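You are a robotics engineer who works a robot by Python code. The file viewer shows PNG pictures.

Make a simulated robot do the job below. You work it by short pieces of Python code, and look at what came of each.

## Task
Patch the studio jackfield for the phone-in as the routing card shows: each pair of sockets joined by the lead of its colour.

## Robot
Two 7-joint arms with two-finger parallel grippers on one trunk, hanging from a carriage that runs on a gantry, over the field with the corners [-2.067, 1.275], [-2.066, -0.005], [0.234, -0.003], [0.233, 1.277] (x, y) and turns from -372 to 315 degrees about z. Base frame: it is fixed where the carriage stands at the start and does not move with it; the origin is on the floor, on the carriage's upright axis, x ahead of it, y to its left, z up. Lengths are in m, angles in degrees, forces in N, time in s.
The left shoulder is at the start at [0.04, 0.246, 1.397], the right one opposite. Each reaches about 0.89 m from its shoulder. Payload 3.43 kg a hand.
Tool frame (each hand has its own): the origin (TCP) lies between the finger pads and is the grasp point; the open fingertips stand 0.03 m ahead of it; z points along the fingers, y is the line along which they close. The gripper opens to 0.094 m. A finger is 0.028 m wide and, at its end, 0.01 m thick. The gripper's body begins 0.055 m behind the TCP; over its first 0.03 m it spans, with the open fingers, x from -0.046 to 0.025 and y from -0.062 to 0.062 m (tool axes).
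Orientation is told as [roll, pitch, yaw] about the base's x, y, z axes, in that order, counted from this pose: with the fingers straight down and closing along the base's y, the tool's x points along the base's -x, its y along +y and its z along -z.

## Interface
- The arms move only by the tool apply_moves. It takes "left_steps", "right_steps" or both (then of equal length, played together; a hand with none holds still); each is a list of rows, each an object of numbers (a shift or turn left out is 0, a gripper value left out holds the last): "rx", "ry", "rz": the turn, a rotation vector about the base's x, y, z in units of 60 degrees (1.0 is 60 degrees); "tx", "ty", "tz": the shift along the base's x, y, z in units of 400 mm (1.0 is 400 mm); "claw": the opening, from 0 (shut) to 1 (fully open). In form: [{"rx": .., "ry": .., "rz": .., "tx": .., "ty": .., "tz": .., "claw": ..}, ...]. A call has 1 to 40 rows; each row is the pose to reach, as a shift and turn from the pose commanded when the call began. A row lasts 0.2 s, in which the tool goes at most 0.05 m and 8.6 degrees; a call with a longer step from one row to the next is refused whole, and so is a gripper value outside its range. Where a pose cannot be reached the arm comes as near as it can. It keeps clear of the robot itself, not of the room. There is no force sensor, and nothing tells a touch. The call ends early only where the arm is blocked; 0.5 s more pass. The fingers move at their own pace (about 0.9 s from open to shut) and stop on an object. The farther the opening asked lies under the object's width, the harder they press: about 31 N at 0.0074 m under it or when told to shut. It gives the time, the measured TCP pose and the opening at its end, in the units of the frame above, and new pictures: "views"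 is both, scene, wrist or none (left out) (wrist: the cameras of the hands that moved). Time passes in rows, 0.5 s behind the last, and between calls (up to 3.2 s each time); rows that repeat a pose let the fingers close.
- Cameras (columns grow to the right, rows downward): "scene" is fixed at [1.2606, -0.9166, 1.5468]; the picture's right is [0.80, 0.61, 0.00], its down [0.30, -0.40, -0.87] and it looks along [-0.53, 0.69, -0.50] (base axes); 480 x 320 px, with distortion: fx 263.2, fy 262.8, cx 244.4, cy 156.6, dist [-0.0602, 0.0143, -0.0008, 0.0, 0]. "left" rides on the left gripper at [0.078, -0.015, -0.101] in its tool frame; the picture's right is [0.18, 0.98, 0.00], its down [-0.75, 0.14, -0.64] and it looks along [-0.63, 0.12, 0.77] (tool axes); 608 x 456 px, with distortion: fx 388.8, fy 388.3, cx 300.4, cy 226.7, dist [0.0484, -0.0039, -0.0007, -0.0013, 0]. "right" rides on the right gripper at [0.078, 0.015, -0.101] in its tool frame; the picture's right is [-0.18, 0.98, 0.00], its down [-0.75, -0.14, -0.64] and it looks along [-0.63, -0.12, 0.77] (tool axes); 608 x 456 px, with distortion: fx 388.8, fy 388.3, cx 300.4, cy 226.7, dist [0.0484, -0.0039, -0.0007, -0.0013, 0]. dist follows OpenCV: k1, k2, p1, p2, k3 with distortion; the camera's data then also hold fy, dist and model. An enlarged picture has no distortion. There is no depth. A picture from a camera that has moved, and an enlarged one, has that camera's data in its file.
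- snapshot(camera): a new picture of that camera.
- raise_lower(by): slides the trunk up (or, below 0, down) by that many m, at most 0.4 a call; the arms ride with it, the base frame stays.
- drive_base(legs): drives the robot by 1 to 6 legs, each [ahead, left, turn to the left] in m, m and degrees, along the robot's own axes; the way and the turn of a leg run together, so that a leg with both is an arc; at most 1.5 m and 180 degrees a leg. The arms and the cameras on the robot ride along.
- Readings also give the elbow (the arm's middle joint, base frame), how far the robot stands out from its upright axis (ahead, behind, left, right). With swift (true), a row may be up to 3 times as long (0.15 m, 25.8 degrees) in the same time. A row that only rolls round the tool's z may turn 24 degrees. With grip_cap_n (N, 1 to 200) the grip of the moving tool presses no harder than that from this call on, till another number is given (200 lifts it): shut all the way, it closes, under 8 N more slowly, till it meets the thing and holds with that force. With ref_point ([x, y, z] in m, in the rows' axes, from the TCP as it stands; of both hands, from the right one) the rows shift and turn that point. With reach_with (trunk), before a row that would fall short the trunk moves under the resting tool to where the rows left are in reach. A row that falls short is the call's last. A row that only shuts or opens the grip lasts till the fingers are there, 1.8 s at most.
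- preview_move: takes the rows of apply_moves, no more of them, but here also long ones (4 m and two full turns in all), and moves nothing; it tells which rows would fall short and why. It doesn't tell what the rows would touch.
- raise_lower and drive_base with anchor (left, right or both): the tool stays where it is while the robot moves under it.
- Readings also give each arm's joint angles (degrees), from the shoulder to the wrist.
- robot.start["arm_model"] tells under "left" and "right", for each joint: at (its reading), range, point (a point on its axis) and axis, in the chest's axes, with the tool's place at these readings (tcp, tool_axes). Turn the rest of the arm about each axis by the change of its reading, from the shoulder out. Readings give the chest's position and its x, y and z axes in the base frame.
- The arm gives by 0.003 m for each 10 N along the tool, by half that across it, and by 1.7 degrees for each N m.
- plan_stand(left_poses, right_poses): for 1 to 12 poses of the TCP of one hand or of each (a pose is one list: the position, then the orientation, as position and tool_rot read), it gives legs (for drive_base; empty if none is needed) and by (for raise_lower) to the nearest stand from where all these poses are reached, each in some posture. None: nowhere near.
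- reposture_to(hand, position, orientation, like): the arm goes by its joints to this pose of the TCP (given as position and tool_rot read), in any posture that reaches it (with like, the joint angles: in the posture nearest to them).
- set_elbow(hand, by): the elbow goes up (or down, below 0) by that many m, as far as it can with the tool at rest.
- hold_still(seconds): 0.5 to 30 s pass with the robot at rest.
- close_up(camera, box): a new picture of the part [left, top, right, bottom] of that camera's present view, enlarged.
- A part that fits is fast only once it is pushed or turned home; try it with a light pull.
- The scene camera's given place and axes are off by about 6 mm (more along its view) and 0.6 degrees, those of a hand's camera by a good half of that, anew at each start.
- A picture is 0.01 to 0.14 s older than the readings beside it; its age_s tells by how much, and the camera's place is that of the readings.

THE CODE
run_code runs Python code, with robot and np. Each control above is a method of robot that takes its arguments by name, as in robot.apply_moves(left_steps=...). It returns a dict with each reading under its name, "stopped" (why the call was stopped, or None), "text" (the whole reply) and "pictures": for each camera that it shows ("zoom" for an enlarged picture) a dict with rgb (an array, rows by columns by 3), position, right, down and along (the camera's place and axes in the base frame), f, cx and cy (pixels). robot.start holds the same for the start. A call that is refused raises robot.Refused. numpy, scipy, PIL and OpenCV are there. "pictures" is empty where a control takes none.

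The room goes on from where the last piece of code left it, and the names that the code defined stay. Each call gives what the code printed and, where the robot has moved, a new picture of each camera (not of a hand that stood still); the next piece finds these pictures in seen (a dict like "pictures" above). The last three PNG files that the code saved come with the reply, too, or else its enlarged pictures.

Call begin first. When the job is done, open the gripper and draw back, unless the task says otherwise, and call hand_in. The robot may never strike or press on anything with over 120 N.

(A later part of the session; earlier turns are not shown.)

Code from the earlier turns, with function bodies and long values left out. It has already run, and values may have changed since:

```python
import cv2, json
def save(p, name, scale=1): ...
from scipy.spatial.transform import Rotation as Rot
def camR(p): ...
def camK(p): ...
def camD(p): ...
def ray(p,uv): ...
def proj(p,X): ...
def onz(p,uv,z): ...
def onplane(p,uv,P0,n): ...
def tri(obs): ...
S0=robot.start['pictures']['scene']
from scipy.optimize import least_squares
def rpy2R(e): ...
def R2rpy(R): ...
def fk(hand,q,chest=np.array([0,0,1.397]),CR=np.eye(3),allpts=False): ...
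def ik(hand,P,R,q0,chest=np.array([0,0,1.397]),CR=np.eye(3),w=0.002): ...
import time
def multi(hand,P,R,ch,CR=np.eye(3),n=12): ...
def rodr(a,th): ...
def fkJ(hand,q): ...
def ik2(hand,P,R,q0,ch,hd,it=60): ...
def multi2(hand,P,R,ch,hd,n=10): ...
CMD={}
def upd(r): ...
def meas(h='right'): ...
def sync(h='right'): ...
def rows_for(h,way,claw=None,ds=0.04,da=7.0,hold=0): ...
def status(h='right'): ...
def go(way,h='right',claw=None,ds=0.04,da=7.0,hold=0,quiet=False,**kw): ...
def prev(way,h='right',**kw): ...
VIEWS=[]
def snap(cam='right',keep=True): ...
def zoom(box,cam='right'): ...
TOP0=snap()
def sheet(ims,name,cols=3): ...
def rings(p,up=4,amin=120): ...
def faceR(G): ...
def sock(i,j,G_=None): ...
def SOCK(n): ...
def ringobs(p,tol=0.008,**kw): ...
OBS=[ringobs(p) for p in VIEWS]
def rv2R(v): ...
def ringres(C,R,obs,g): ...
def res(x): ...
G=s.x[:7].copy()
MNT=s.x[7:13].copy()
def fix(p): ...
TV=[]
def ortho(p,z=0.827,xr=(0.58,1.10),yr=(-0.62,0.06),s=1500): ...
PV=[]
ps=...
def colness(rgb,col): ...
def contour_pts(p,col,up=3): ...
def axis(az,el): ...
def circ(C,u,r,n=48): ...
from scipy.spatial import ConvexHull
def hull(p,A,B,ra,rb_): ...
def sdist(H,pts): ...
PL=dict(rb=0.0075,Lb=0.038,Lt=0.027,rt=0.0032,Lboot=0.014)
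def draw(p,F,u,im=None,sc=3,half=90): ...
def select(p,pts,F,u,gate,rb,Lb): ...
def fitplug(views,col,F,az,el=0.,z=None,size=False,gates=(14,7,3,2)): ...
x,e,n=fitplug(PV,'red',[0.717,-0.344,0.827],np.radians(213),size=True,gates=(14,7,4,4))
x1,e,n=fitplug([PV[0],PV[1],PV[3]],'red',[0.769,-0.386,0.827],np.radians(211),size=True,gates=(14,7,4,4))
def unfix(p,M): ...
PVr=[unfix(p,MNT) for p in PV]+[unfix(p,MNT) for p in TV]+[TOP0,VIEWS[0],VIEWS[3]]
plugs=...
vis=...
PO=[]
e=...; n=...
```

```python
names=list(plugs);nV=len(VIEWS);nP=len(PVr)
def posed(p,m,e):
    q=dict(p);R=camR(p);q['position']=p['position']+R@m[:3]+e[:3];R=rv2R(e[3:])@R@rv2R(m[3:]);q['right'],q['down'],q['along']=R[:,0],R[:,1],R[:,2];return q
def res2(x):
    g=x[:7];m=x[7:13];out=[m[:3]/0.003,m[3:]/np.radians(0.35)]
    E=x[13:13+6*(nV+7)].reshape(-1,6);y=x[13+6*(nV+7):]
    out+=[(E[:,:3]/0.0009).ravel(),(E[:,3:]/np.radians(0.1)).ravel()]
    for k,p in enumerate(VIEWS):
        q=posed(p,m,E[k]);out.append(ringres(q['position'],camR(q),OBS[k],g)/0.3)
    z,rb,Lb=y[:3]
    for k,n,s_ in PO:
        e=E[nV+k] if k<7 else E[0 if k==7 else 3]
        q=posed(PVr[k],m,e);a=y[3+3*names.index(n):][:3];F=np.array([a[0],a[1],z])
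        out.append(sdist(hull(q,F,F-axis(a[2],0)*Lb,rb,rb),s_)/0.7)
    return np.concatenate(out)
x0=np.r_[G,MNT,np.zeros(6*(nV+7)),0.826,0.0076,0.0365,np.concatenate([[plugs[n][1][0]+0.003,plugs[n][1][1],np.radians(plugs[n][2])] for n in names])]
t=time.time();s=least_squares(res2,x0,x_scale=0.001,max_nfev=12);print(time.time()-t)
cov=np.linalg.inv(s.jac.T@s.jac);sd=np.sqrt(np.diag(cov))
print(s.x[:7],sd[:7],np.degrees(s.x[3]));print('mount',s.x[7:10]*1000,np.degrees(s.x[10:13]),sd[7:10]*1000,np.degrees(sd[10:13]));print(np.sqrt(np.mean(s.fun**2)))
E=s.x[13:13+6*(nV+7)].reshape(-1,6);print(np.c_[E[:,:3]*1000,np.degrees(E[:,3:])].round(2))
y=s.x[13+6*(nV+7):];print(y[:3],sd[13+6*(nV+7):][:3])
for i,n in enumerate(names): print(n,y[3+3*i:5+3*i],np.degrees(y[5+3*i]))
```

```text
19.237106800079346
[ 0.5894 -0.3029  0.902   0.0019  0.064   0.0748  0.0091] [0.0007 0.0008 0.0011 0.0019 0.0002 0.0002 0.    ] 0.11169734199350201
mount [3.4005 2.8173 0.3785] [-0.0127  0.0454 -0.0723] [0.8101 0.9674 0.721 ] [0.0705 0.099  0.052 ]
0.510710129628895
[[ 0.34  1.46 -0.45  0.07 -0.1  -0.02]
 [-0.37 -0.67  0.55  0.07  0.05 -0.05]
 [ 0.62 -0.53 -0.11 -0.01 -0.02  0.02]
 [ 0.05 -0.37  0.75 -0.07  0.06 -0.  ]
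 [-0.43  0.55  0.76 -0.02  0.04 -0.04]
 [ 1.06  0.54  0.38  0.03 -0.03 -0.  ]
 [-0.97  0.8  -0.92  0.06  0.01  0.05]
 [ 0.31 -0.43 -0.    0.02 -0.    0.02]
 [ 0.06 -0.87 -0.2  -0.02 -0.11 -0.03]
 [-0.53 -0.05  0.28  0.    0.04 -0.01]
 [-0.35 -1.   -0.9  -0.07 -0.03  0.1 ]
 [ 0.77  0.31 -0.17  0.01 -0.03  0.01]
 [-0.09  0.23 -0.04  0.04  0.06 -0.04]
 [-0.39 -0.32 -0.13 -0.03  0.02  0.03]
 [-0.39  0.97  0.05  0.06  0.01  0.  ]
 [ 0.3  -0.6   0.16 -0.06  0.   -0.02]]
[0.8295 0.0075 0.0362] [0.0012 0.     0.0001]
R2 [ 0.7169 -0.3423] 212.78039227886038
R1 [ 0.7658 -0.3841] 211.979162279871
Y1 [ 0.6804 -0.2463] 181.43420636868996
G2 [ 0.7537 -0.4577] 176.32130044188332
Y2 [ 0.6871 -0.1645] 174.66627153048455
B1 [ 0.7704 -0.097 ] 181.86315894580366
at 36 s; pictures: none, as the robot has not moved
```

```python
G=s.x[:7].copy();MNT=s.x[7:13].copy();ZP=0.829
PL.update(rb=0.0075,Lb=0.0362,Lt=0.028)
PLUG={n:np.r_[y[3+3*i:5+3*i],ZP,y[5+3*i]] for i,n in enumerate(names)}
go([((0.76,-0.30,0.98),(0,-25,180)),((0.76,-0.05,1.10),(0,-25,180))],claw=0.0,hold=4)
p=fix(snap())
CAMT=np.array([0.078,0.015,-0.101])
allv=VIEWS+PVr[:7]
CT=np.mean([v['R'].T@(v['position']-v['tcp']) for v in allv],0);CR_=Rot.from_matrix([v['R'].T@camR(v) for v in allv]).mean().as_matrix()
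print(CT,CR_)
CTf=CT+CR_@MNT[:3];CRf=CR_@rv2R(MNT[3:]);print('true cam in tool',CTf)
def intool(p):
    q=dict(p);q['position']=CTf;q['right'],q['down'],q['along']=CRf[:,0],CRf[:,1],CRf[:,2];return q
q=intool(p);im=cv2.resize(p['rgb'],None,fx=3,fy=3,interpolation=cv2.INTER_CUBIC)
for seg in [[(0.014,0,-0.05),(0.014,0,0.03)],[(0.014,-0.01,0.03),(0.014,0.01,0.03)]]:
    uv=(proj(q,seg)+.5)*3;cv2.polylines(im,[uv.astype(np.int32)],False,(0,255,255),1)
save(im[150:1000,500:1400],'f.png')
SZ=[zoom(b,'scene') for b in [[160,170,210,215],[195,150,245,195]]]
sheet(SZ,'sz.png',2);print([z['rgb'].shape for z in SZ],[z['f'] for z in SZ])
```

```text
right t 39.1 pos [ 0.7603 -0.0458  1.0997] rot [0.2, -25.1, -180.0] w 0.0 err mm [ 0.3  4.2 -0.3] deg [-0.18  0.1   0.08] q [-20 117   2 115 -66  40 -10] chest z 1.3318
[ 0.077   0.0142 -0.1019] [[-0.1842 -0.7534 -0.6313]
 [ 0.9829 -0.1414 -0.118 ]
 [-0.0004 -0.6422  0.7665]]
true cam in tool [ 0.074   0.0171 -0.1034]
[(320, 480, 3), (320, 480, 3)] [1844.8, 1859.0]
at 39 s; pictures: scene, right, f.png, sz.png
```

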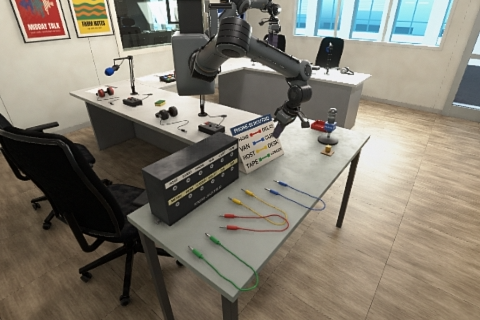

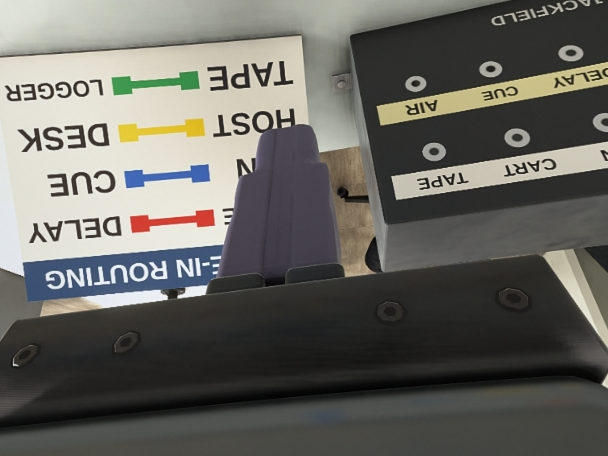

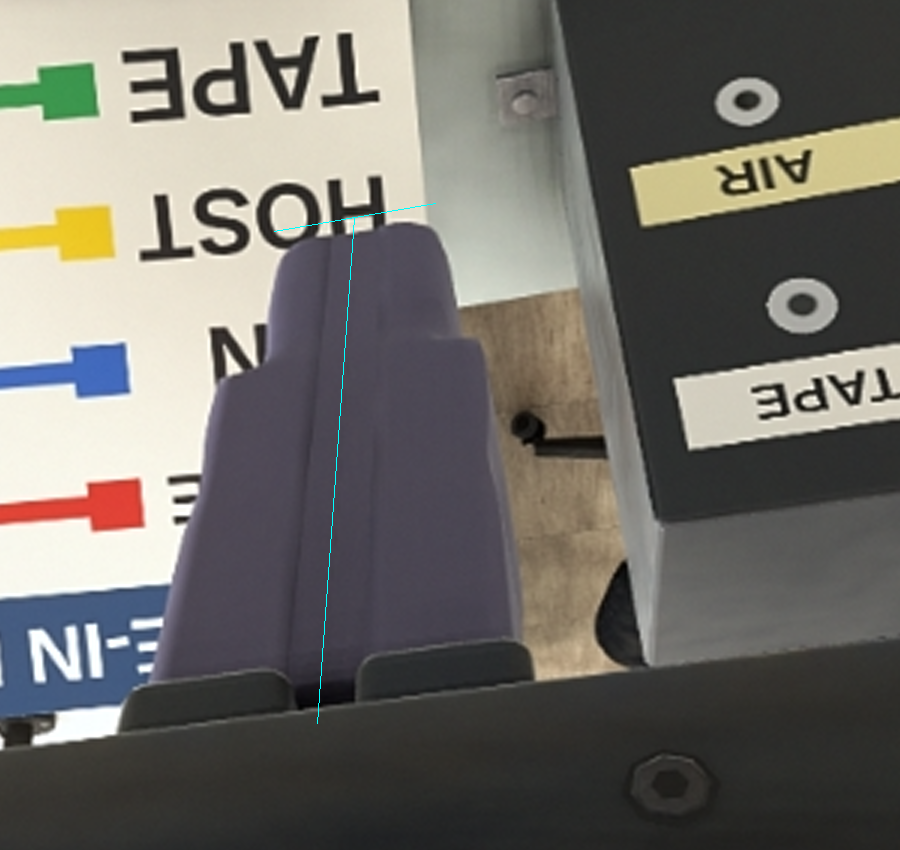

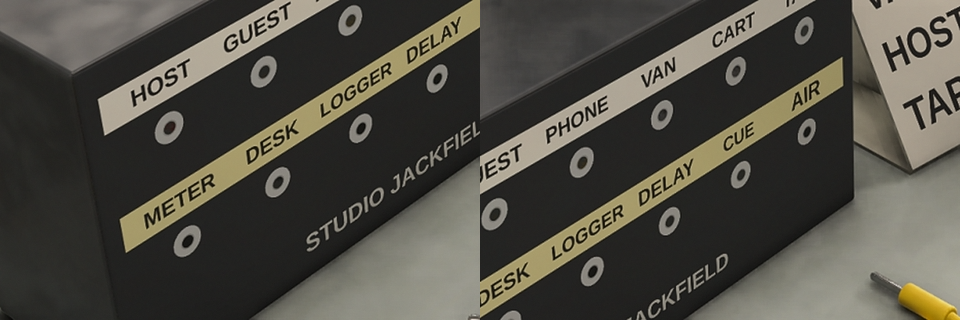

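```python
SO=[ringobs(z,tol=0.025) for z in SZ];print([len(o) for o in SO])
SPZ={'R':zoom([215,205,265,238],'scene'),'Y':zoom([222,182,272,215],'scene'),'G':zoom([190,228,240,261],'scene'),'B':zoom([255,175,305,208],'scene')}
SPO=[]
for n in names:
    z=SPZ[n[0]];col=plugs[n][0];a=PLUG[n]
    yy,e,cnt=fitplug([z],col,a[:3]+[0.004,0,0],a[3],z=ZP,gates=(24,14,7,3,1.5));print(n,yy[:2]-a[:2],np.degrees(yy[3]-a[3]),e,cnt)
    s_=select(z,contour_pts(z,col),yy[:3],axis(yy[3],0),1.5,PL['rb'],PL['Lb']);SPO.append((n,s_[::max(1,len(s_)//20)]))
def res3(e):
    o=[e[:3]/0.008,e[3:]/np.radians(0.6)]
    for z,ob in zip(SZ,SO):
        q=posed(z,np.zeros(6),e);o.append(ringres(q['position'],camR(q),ob,G)/390*1850/0.6)
    for n,s_ in SPO:
        q=posed(SPZ[n[0]],np.zeros(6),e);a=PLUG[n];F=a[:3]+[0,0,0.0005]
        o.append(sdist(hull(q,F,F-axis(a[3],0)*PL['Lb'],PL['rb'],PL['rb']),s_)/3)
    return np.concatenate(o)
s3=least_squares(res3,np.zeros(6),x_scale=0.001);SE=s3.x;print(SE[:3]*1000,np.degrees(SE[3:]),np.sqrt(np.mean(s3.fun**2)))
def sfix(z): return posed(z,np.zeros(6),SE)
for n in names:
    z=sfix(SPZ[n[0]]);a=PLUG[n]
    yy,e,cnt=fitplug([z],plugs[n][0],a[:3],a[3],z=ZP,gates=(14,7,3,1.5));print(n,yy[:2]-a[:2],np.degrees(yy[3]-a[3]),e,cnt)
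sheet([draw(sfix(SPZ[n[0]]),PLUG[n][:3],axis(PLUG[n][3],0),sc=2,half=110) for n in names],'fit.png',3)
```

```text
[7, 9]
R2 [0.0076 0.0017] -0.8841297183239616 0.3814945340388736 [324]
R1 [0.0071 0.0011] -0.0981195004414872 0.45736996978296685 [345]
Y1 [0.0088 0.0022] -0.40095925018579115 0.5679963040844985 [270]
G2 [0.0061 0.0014] -0.8110597565858334 0.43836682797992843 [297]
Y2 [0.01   0.0016] -0.8046697639521764 0.5690461983340125 [232]
B1 [0.0098 0.0053] -1.4657375382174311 0.37149395958356357 [145]
[ 0.4081  1.4927 -2.4585] [0.2226 0.0649 0.6842] 0.6476711403108065
R2 [ 0.0001 -0.0002] -0.1301834621751567 0.3956442352311792 [325]
R1 [ 0.0002 -0.0004] 0.6609821079483563 0.4543349404520695 [344]
Y1 [-0.0002  0.0004] 0.23329434022485834 0.5883603545118042 [272]
G2 [ 0.0003 -0.0004] -0.17008329592065183 0.4350076820131785 [297]
Y2 [-0.0002  0.0002] -0.18805362618208366 0.5762629056535098 [232]
B1 [-0.0013  0.0052] -0.8458271382258492 0.3896401388020281 [147]
at 39 s; pictures: fit.png
```

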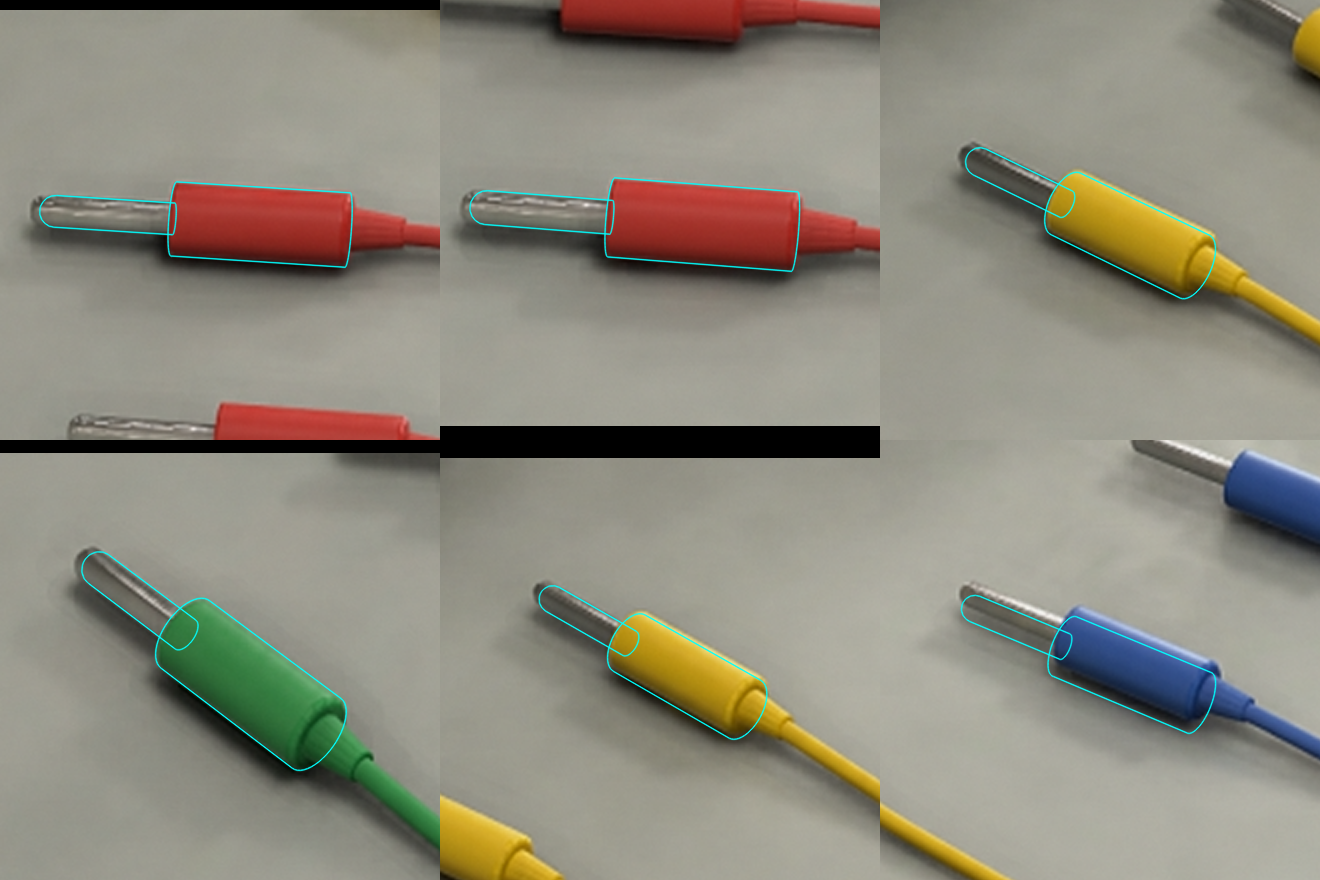

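```python
PL['Lt']=0.030
TILT=25.
UP=np.array([0,0,1.])
def toolR(u,tilt=None):
    a=np.radians(TILT if tilt is None else tilt);up=UP-(UP@u)*u;up/=np.linalg.norm(up)
    z=np.sin(a)*u-np.cos(a)*up;x=-np.cos(a)*u-np.sin(a)*up;return np.stack([x,np.cross(z,x),z],1)
def grasp_pose(F,az,back=0.0315,h=0.0266):
    u=axis(az,0);return F-u*back+UP*h,toolR(u)
a=PLUG['R2'];P,R=grasp_pose(a[:3],a[3]);print(P,R2rpy(R))
go([((0.76,-0.30,0.98),(0,-25,190)),(P+UP*0.03,R)],claw=0.42,hold=3)
p=fix(snap());yy,e,cnt=fitplug([p],'red',a[:3],a[3],z=ZP);print(yy,np.degrees(yy[3]),e,cnt)
print('in tool',CRf@camR(p).T@(yy[:3]-p['position'])+CTf,' wanted',R.T@(a[:3]-P-UP*0.03))
save(draw(p,yy[:3],axis(yy[3],0),half=130),'fit.png')
```

```text
[ 0.7434 -0.3252  0.8556] [   0.      -25.     -147.2196]
right t 42.0 pos [ 0.7445 -0.3224  0.8864] rot [-0.1, -25.1, -147.3] w 0.0389 err mm [1.1 2.8 0.8] deg [ 0.02  0.13 -0.12] q [-12 103 -49 100 -52  13 -70] chest z 1.3308
[ 0.7173 -0.3428  0.829   3.7088  0.      0.0075  0.0362] 212.49608161713414 0.482690839889325 [274]
in tool [-0.0073  0.0013  0.0668]  wanted [-0.0046  0.      0.0646]
at 42 s; pictures: scene, right, fit.png
```

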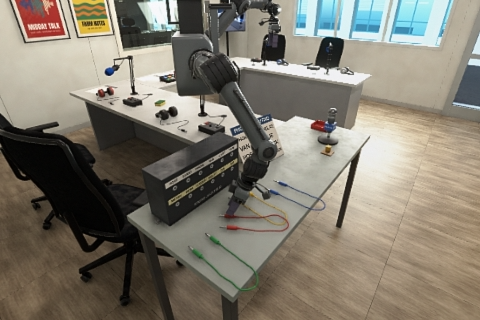

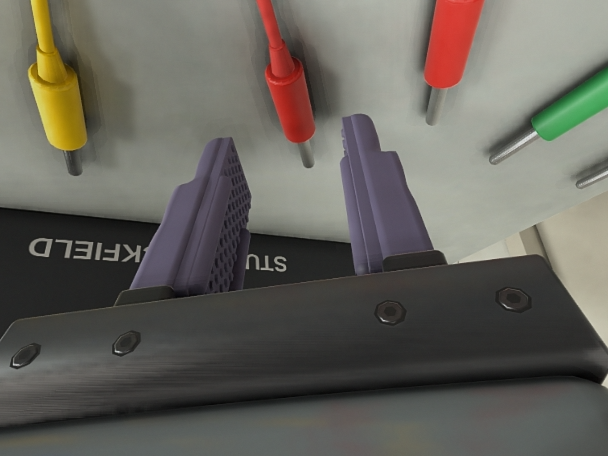

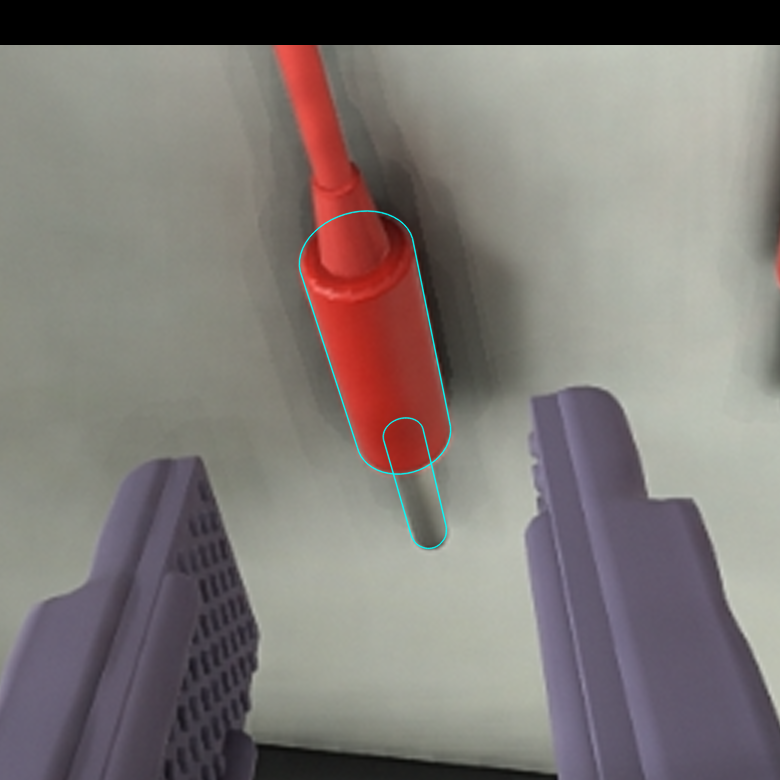

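```python
def toolpose(p):
    Rt=camR(p)@CRf.T;return p['position']-Rt@CTf,Rt
def corrected(p,P,R):
    """command that brings the tool, as seen in picture p, to P,R"""
    Pt,Rt=toolpose(p);Pc,Rc=CMD['right'];return Pc+(P-Pt),R
def szoom(X,w=50):
    c=proj(sfix(S0),X)[0];h=w*2/3
    return sfix(zoom([round(c[0]-w/2),round(c[1]-h/2),round(c[0]+w/2),round(c[1]+h/2)],'scene'))
P,R=grasp_pose(yy[:3],yy[3]);Pc,Rc=corrected(p,P,R)
go([(Pc+UP*0.006,Rc)],claw=0.36,ds=0.01,hold=3)
p=fix(snap());y2,e,cnt=fitplug([p],'red',yy[:3],yy[3],z=ZP);print(y2,np.degrees(y2[3]),e,cnt)
Pt,Rt=toolpose(p);print('rel',grasp_pose(y2[:3],y2[3])[0]-Pt)
z=szoom(y2[:3]+UP*0.015)
sheet([draw(p,y2[:3],axis(y2[3],0),half=110),draw(z,y2[:3],axis(y2[3],0),sc=3,half=150)],'fit.png',2)
```

```text
right t 43.3 pos [ 0.7432 -0.3257  0.8608] rot [-0.1, -25.1, -147.3] w 0.034 err mm [ 2.1  2.6 -0.1] deg [0.02 0.13 0.16] q [-13  98 -48  97 -53  10 -72] chest z 1.3308
[ 0.7162 -0.3423  0.829   3.7068  0.      0.0075  0.0362] 212.3866799601716 0.8656266589017542 [267]
rel [ 0.0003  0.0004 -0.006 ]
at 43 s; pictures: scene, right, fit.png
```

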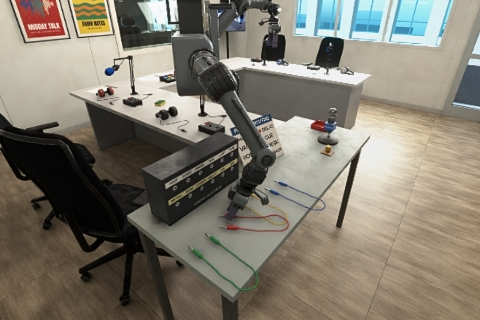

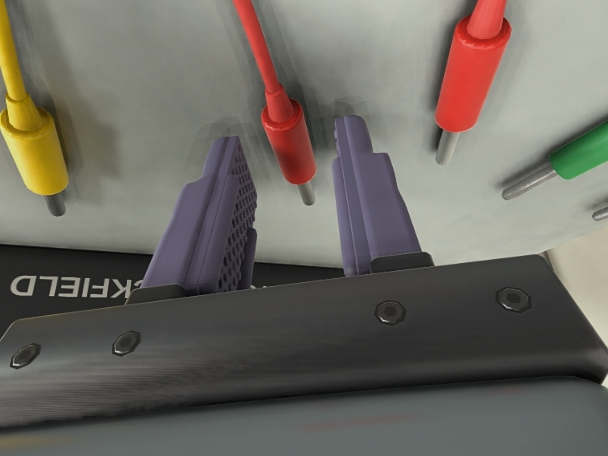

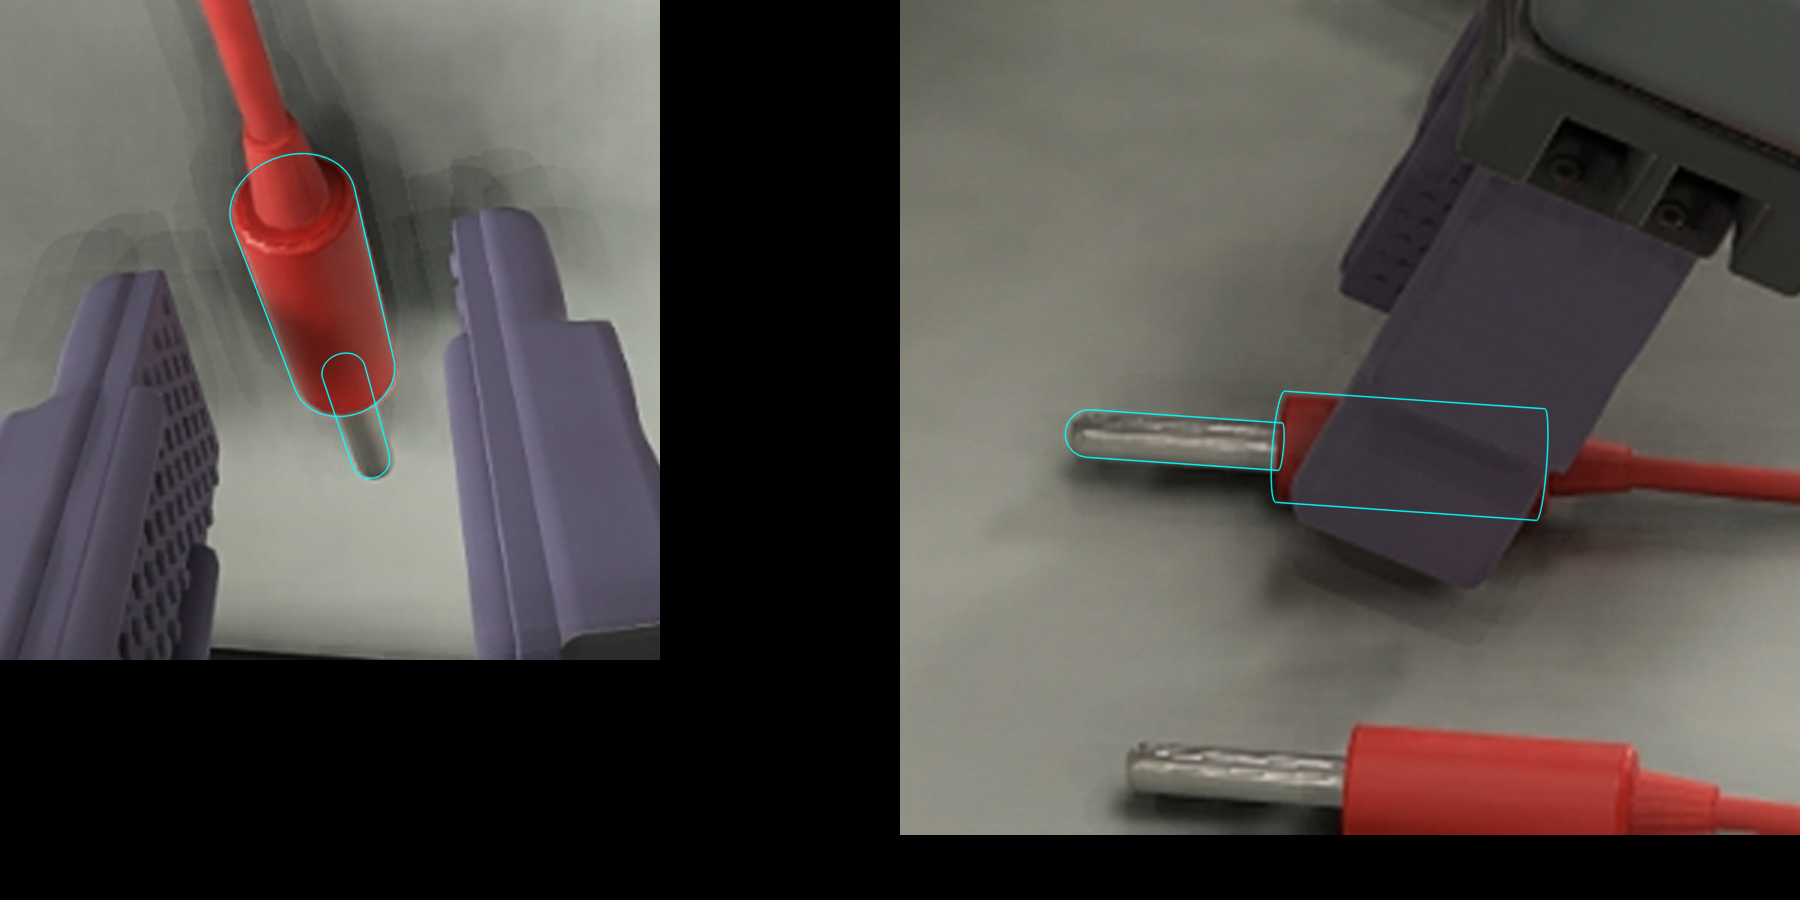

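```python
Pc,Rc=CMD['right']
go([(Pc+[0.0003,0.0004,-0.0063],Rc)],ds=0.003,hold=3)
p=fix(snap());y3,e,cnt=fitplug([p],'red',y2[:3],y2[3],z=ZP,gates=(7,3,2));print(y3,np.degrees(y3[3]),e,cnt)
Pt,Rt=toolpose(p);print('rel',grasp_pose(y3[:3],y3[3])[0]-Pt)
Fh=Rt.T@(y3[:3]-Pt);uh=Rt.T@axis(y3[3],0);print('in tool',Fh,uh)
z0=szoom(y2[:3]+UP*0.015)
go([CMD['right']],claw=0.0,hold=4)
p2=fix(snap());z=szoom(y2[:3]+UP*0.015)
sheet([draw(p,y3[:3],axis(y3[3],0),half=110),draw(z0,y3[:3],axis(y3[3],0),sc=3,half=110),draw(intool(p2),Fh,uh,half=110),draw(z,y3[:3],axis(y3[3],0),sc=3,half=110)],'fit.png',2)
```

```text
right t 44.6 pos [ 0.7439 -0.3267  0.8554] rot [-0.1, -25.1, -147.3] w 0.034 err mm [2.5 1.2 0.8] deg [0.02 0.13 0.16] q [-13  97 -47  96 -53  10 -73] chest z 1.3308
[ 0.716  -0.3426  0.829   3.7052  0.      0.0075  0.0362] 212.2934823473238 0.6711597820196914 [223]
rel [ 0.0007  0.0018 -0.0001]
in tool [-0.0157 -0.0014  0.0369] [-0.9051 -0.0082  0.4253]
right t 46.4 pos [ 0.744  -0.3267  0.8555] rot [-0.1, -25.1, -147.3] w 0.0132 err mm [2.6 1.2 0.9] deg [0.02 0.13 0.16] q [-13  97 -47  96 -53  10 -73] chest z 1.3308
at 46 s; pictures: scene, right, fit.png
```

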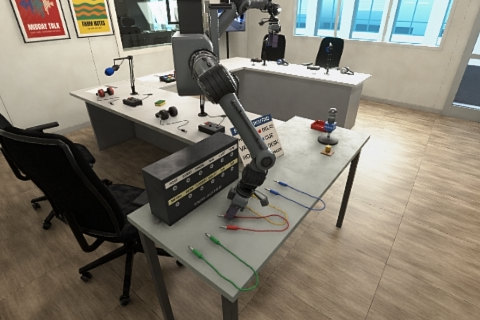

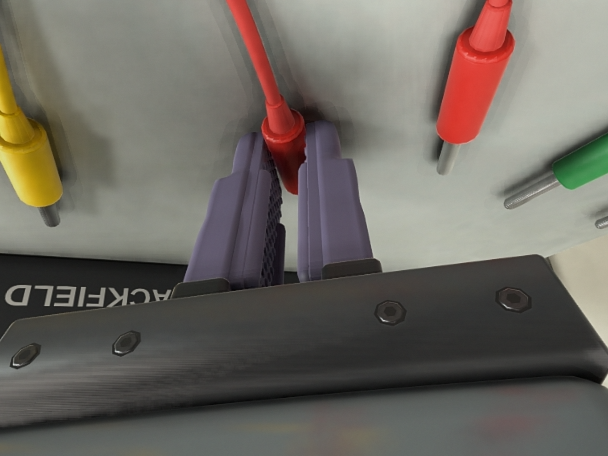

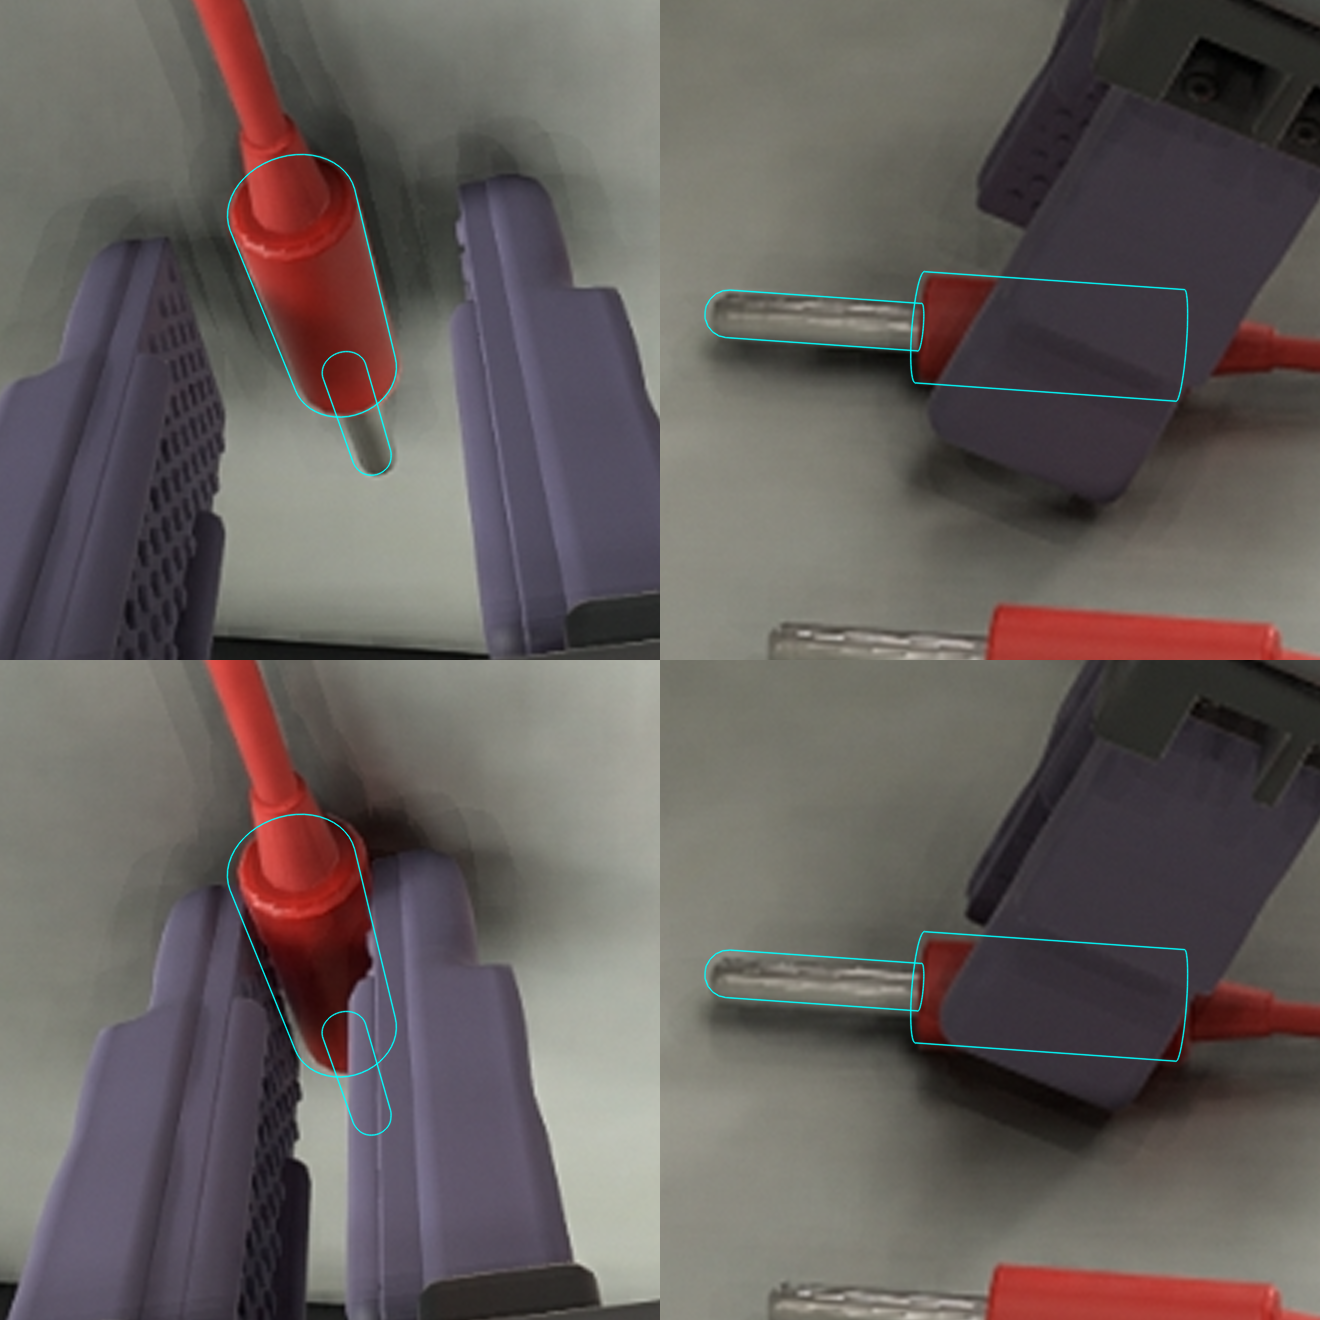

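```python
Fh=Fh*[1,0,1];uh=uh*[1,0,1];uh/=np.linalg.norm(uh)
Pc,Rc=CMD['right']
go([(Pc+[0,0,0.03],Rc)],ds=0.01)
go([(Pc+[0.0,0,0.10],toolR(axis(np.radians(190),0)))],ds=0.02,da=4,hold=3)
p=fix(snap());Pt,Rt=toolpose(p);F=Pt+Rt@Fh;u=Rt@uh;print(F,u)
z=szoom(F)
def overview(name='ov.png'):
    z=zoom([150,150,330,300],'scene');save(z,name,2);return z
sheet([draw(intool(p),Fh,uh,half=110),draw(z,F,u,sc=3,half=110)],'fit.png',2);overview()
```

```text
right t 47.6 pos [ 0.7436 -0.3273  0.8838] rot [-0.1, -25.1, -147.3] w 0.0132 err mm [ 2.2  0.6 -0.8] deg [0.02 0.13 0.16] q [-12 103 -50 100 -51  13 -70] chest z 1.3308
right t 49.5 pos [ 0.7426 -0.3276  0.9551] rot [-0.2, -24.8, -170.1] w 0.0132 err mm [1.2 0.3 0.5] deg [ 0.21 -0.17 -0.18] q [ -3 115 -62 105 -42  28 -50] chest z 1.3308
[ 0.7128 -0.3328  0.9282] [-0.9857 -0.1685 -0.0048]
at 50 s; pictures: scene, right, fit.png, ov.png
```

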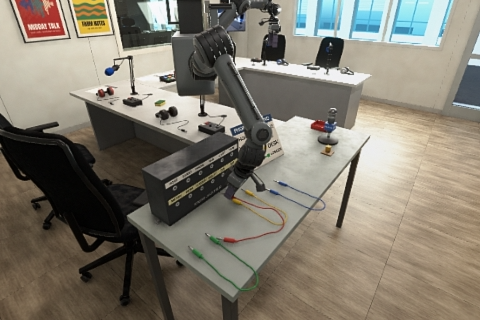

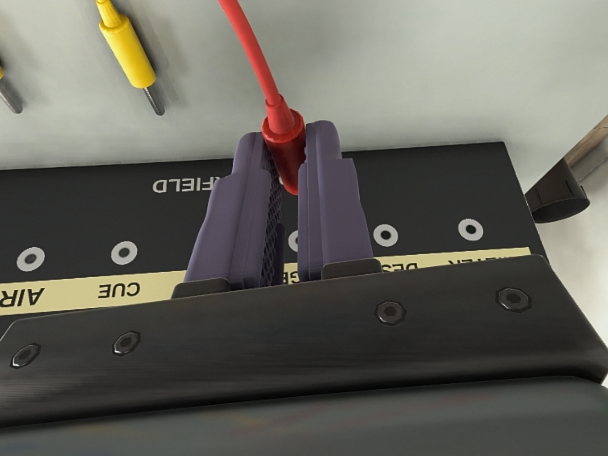

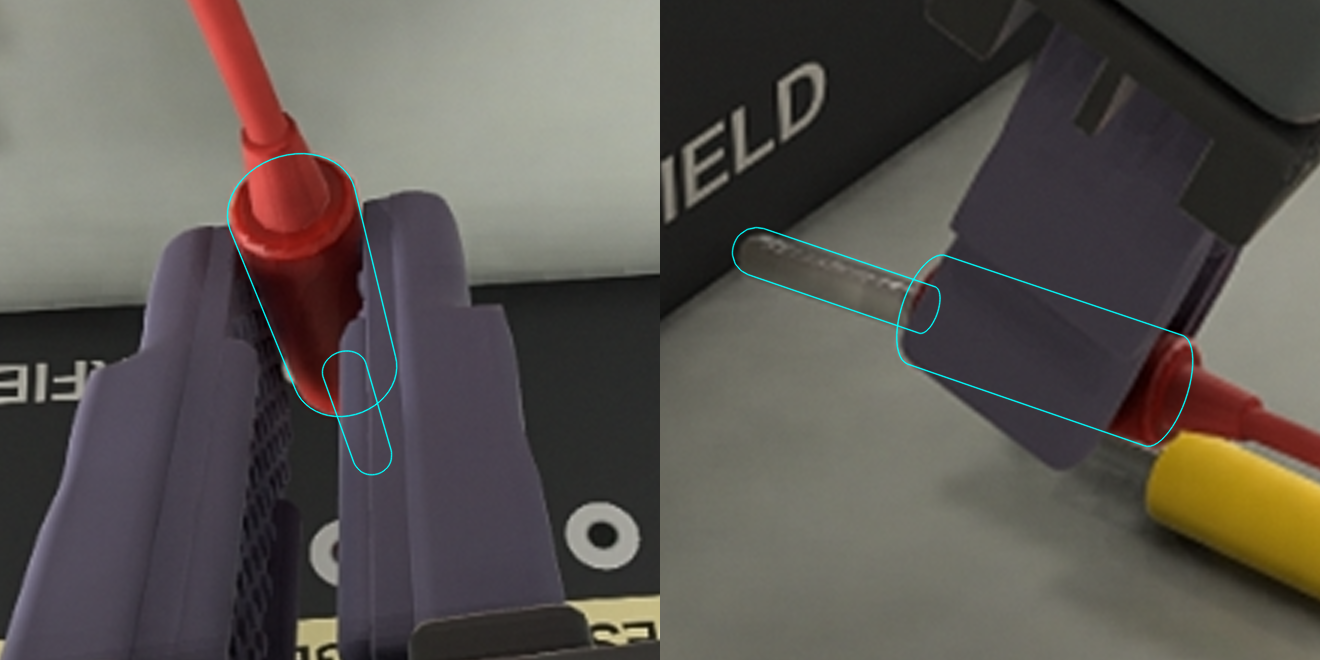

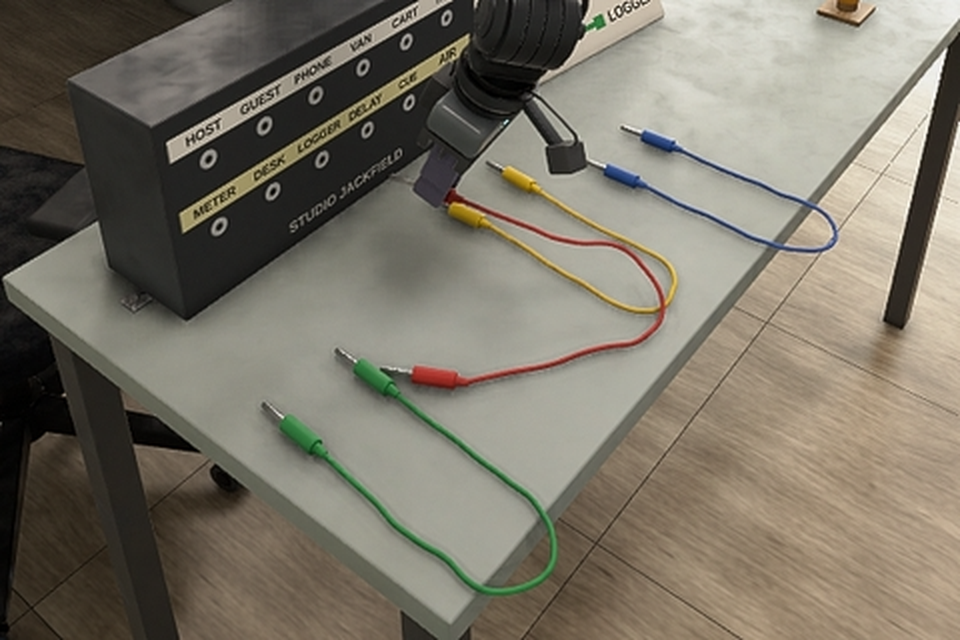

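```python
NF=faceR(G)[:,0]
def plug_target(name,gap,roll=0):
    """tool pose with the plug's tip `gap` before the face (negative: inside)"""
    u=-NF;R=toolR(u,np.degrees(np.arcsin(uh[2])))
    ax=np.cross(R@uh,u);R=rv2R(ax)@R
    if roll: R=rv2R(u*np.radians(roll))@R
    return SOCK(name)+NF*(PL['Lt']+gap)-R@Fh,R
def pnp(p):
    ob=ringobs(p,tol=0.006)
    if not ob: print('no rings');return p,0
    def f(e):
        q=posed(p,np.zeros(6),e);return np.r_[e[:3]/0.001,e[3:]/np.radians(0.1),ringres(q['position'],camR(q),ob,G)/0.4]
    s=least_squares(f,np.zeros(6),x_scale=0.001)
    print('pnp rings',len(ob),'shift',(s.x[:3]*1000).round(2),np.degrees(s.x[3:]).round(2),'rms',np.sqrt(np.mean(s.fun[6:]**2)).round(2))
    return posed(p,np.zeros(6),s.x),len(ob)
def drawsock(p,name,F,u,sc=3,half=110):
    q=dict(p);im=draw(p,F,u,sc=sc,half=half);c=proj(p,F-u*0.01)[0];o=(c*sc).astype(int)-half*sc
    for r_ in (G[6],0.0035):
        uv=(proj(p,circ(SOCK(name),NF,r_))+.5)*sc-.5-o;cv2.polylines(im,[np.round(uv*16).astype(np.int32)],True,(255,0,255),1,cv2.LINE_AA,4)
    return im
def look(name,show=True):
    p,n=pnp(fix(snap()));Pt,Rt=toolpose(p);F=Pt+Rt@Fh;u=Rt@uh;T=F+u*PL['Lt']
    d=faceR(G).T@(T-SOCK(name));print('tip rel socket mm',(d*1000).round(2),'axis err deg',np.degrees(faceR(G).T@u)[1:].round(2))
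    z=szoom(SOCK(name)+NF*0.03,40)
    if show:
        c=proj(z,F-u*0.01)[0];raw=cv2.resize(z['rgb'],None,fx=2,fy=2,interpolation=cv2.INTER_CUBIC)
        sheet([drawsock(p,name,F,u,sc=4,half=100),drawsock(z,name,F,u,sc=3,half=150)],'fit.png',2);save(raw,'raw.png')
    return p,z,d
P,R=plug_target('DELAY',0.035);P2,R2_=plug_target('DELAY',0.010)
OFF=CMD['right'][0]-Pt
go([(P+OFF,R),(P2+OFF,R2_)],ds=0.015,da=4,hold=3)
p,z,d=look('DELAY')
```

```text
right t 52.1 pos [ 0.658  -0.2684  0.9282] rot [-0.3, -25.0, -179.9] w 0.0133 err mm [-0.6  2.5  0. ] deg [ 0.27 -0.17 -0.14] q [  2 114 -68 120 -35  17 -32] chest z 1.3308
pnp rings 3 shift [-0.31  1.1   0.11] [ 0.06  0.02 -0.05] rms 0.34
tip rel socket mm [8.94 0.78 0.09] axis err deg [0.1 0. ]
at 52 s; pictures: scene, right, fit.png, raw.png
```

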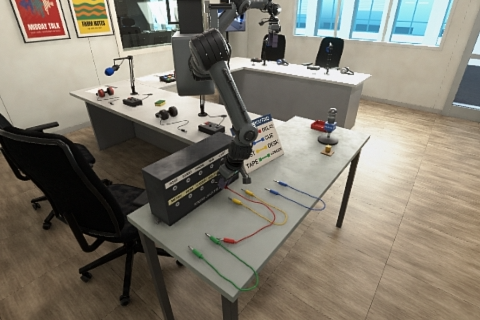

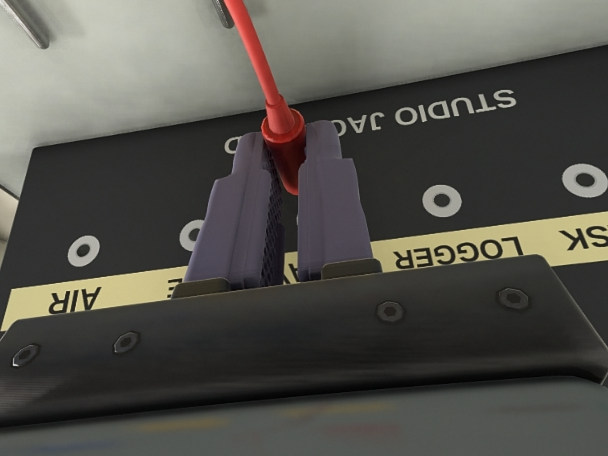

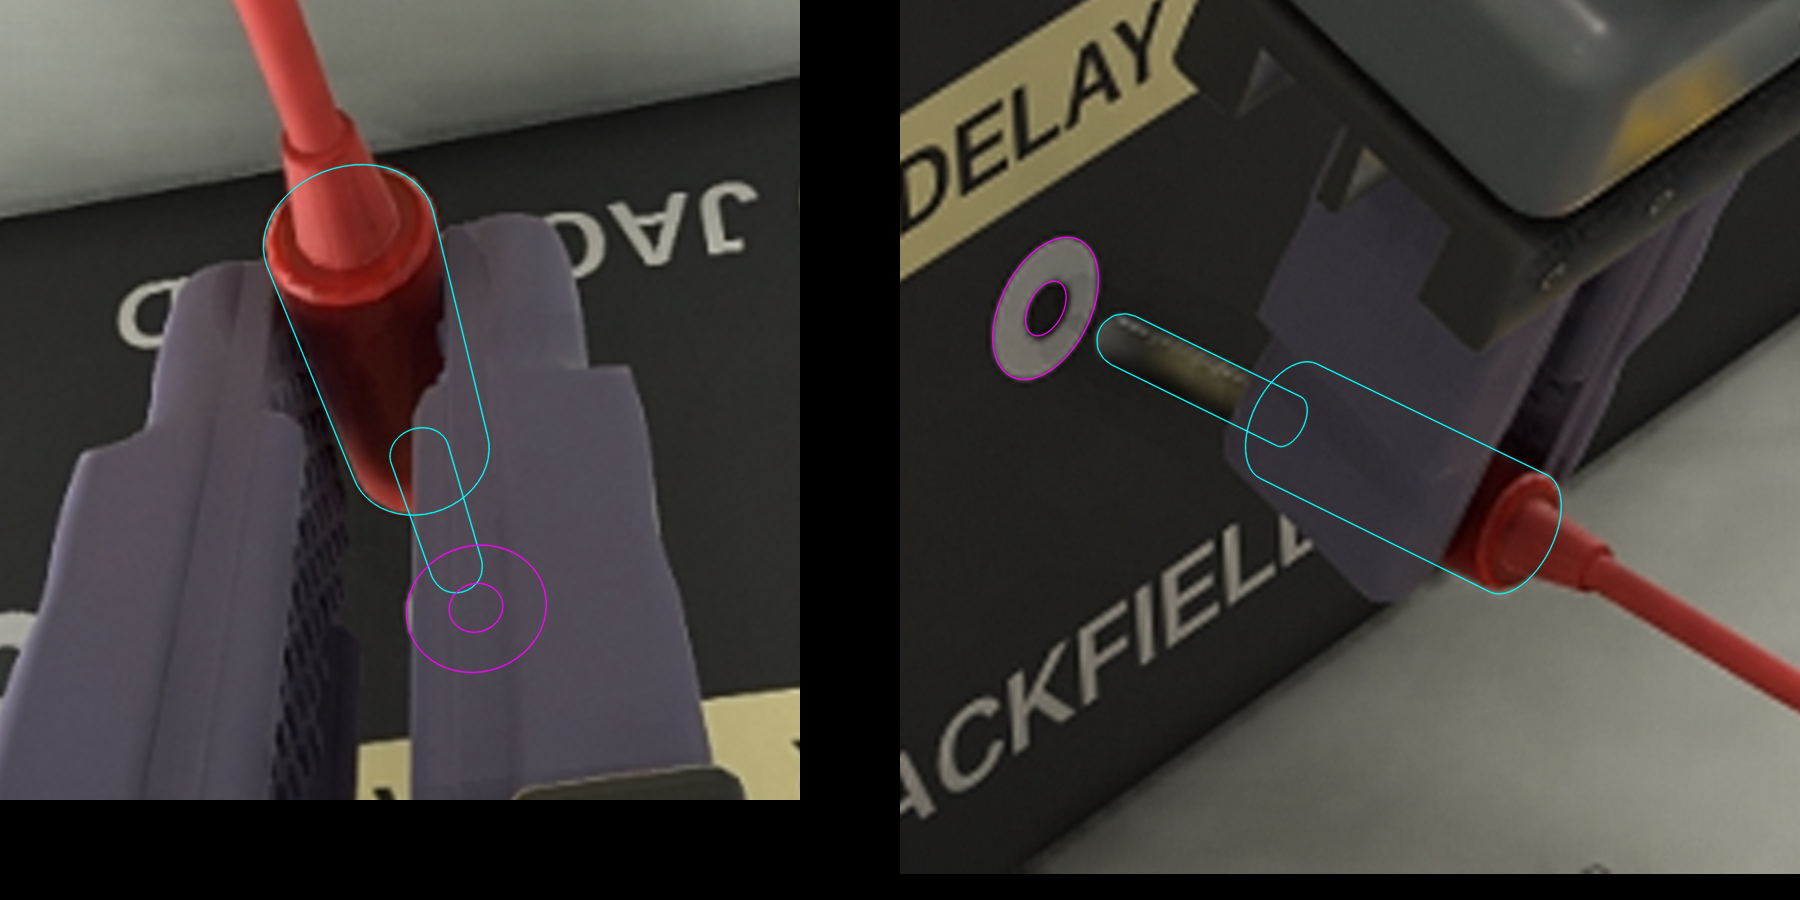

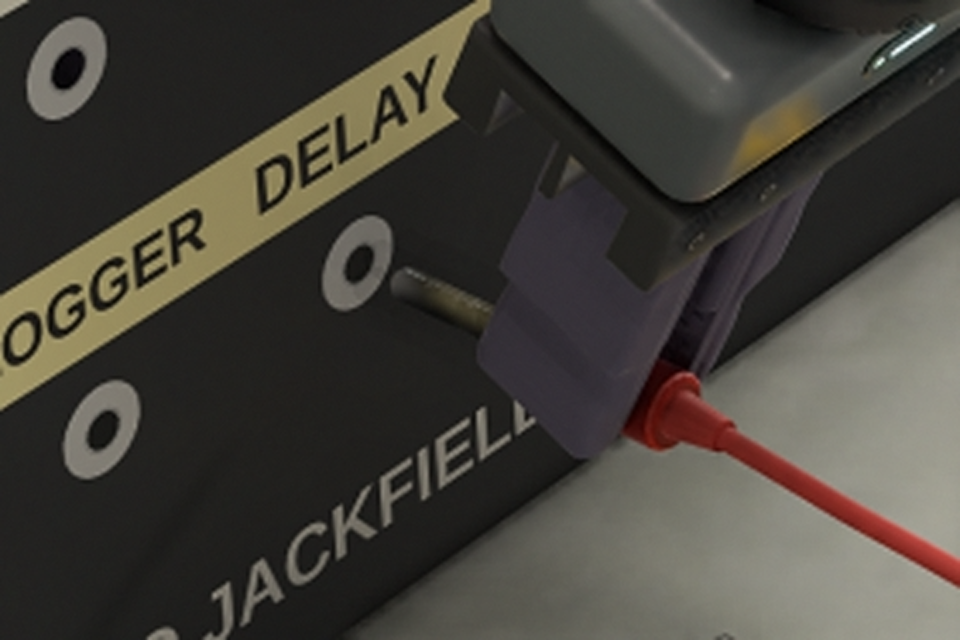

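```python
def nudge(d,gap,ds=0.003,hold=3,lat=1.0):
    Pc,Rc=CMD['right'];v=faceR(G)@np.array([gap-d[0],-d[1]*lat,-d[2]*lat]);go([(Pc+v,Rc)],ds=ds,hold=hold)
nudge(d,0.0005)
p,z,d=look('DELAY')
```

```text
right t 53.4 pos [ 0.6502 -0.2726  0.9292] rot [-0.3, -25.0, -179.9] w 0.0132 err mm [ 0.1 -1.   1.1] deg [ 0.27 -0.17 -0.14] q [  2 114 -69 122 -34  17 -32] chest z 1.3308
pnp rings 2 shift [ 0.36 -0.24 -0.42] [-0.04 -0.03  0.03] rms 0.36
tip rel socket mm [ 1.65 -0.67  0.69] axis err deg [ 0.1  -0.16]
at 53 s; pictures: scene, right, fit.png, raw.png
```

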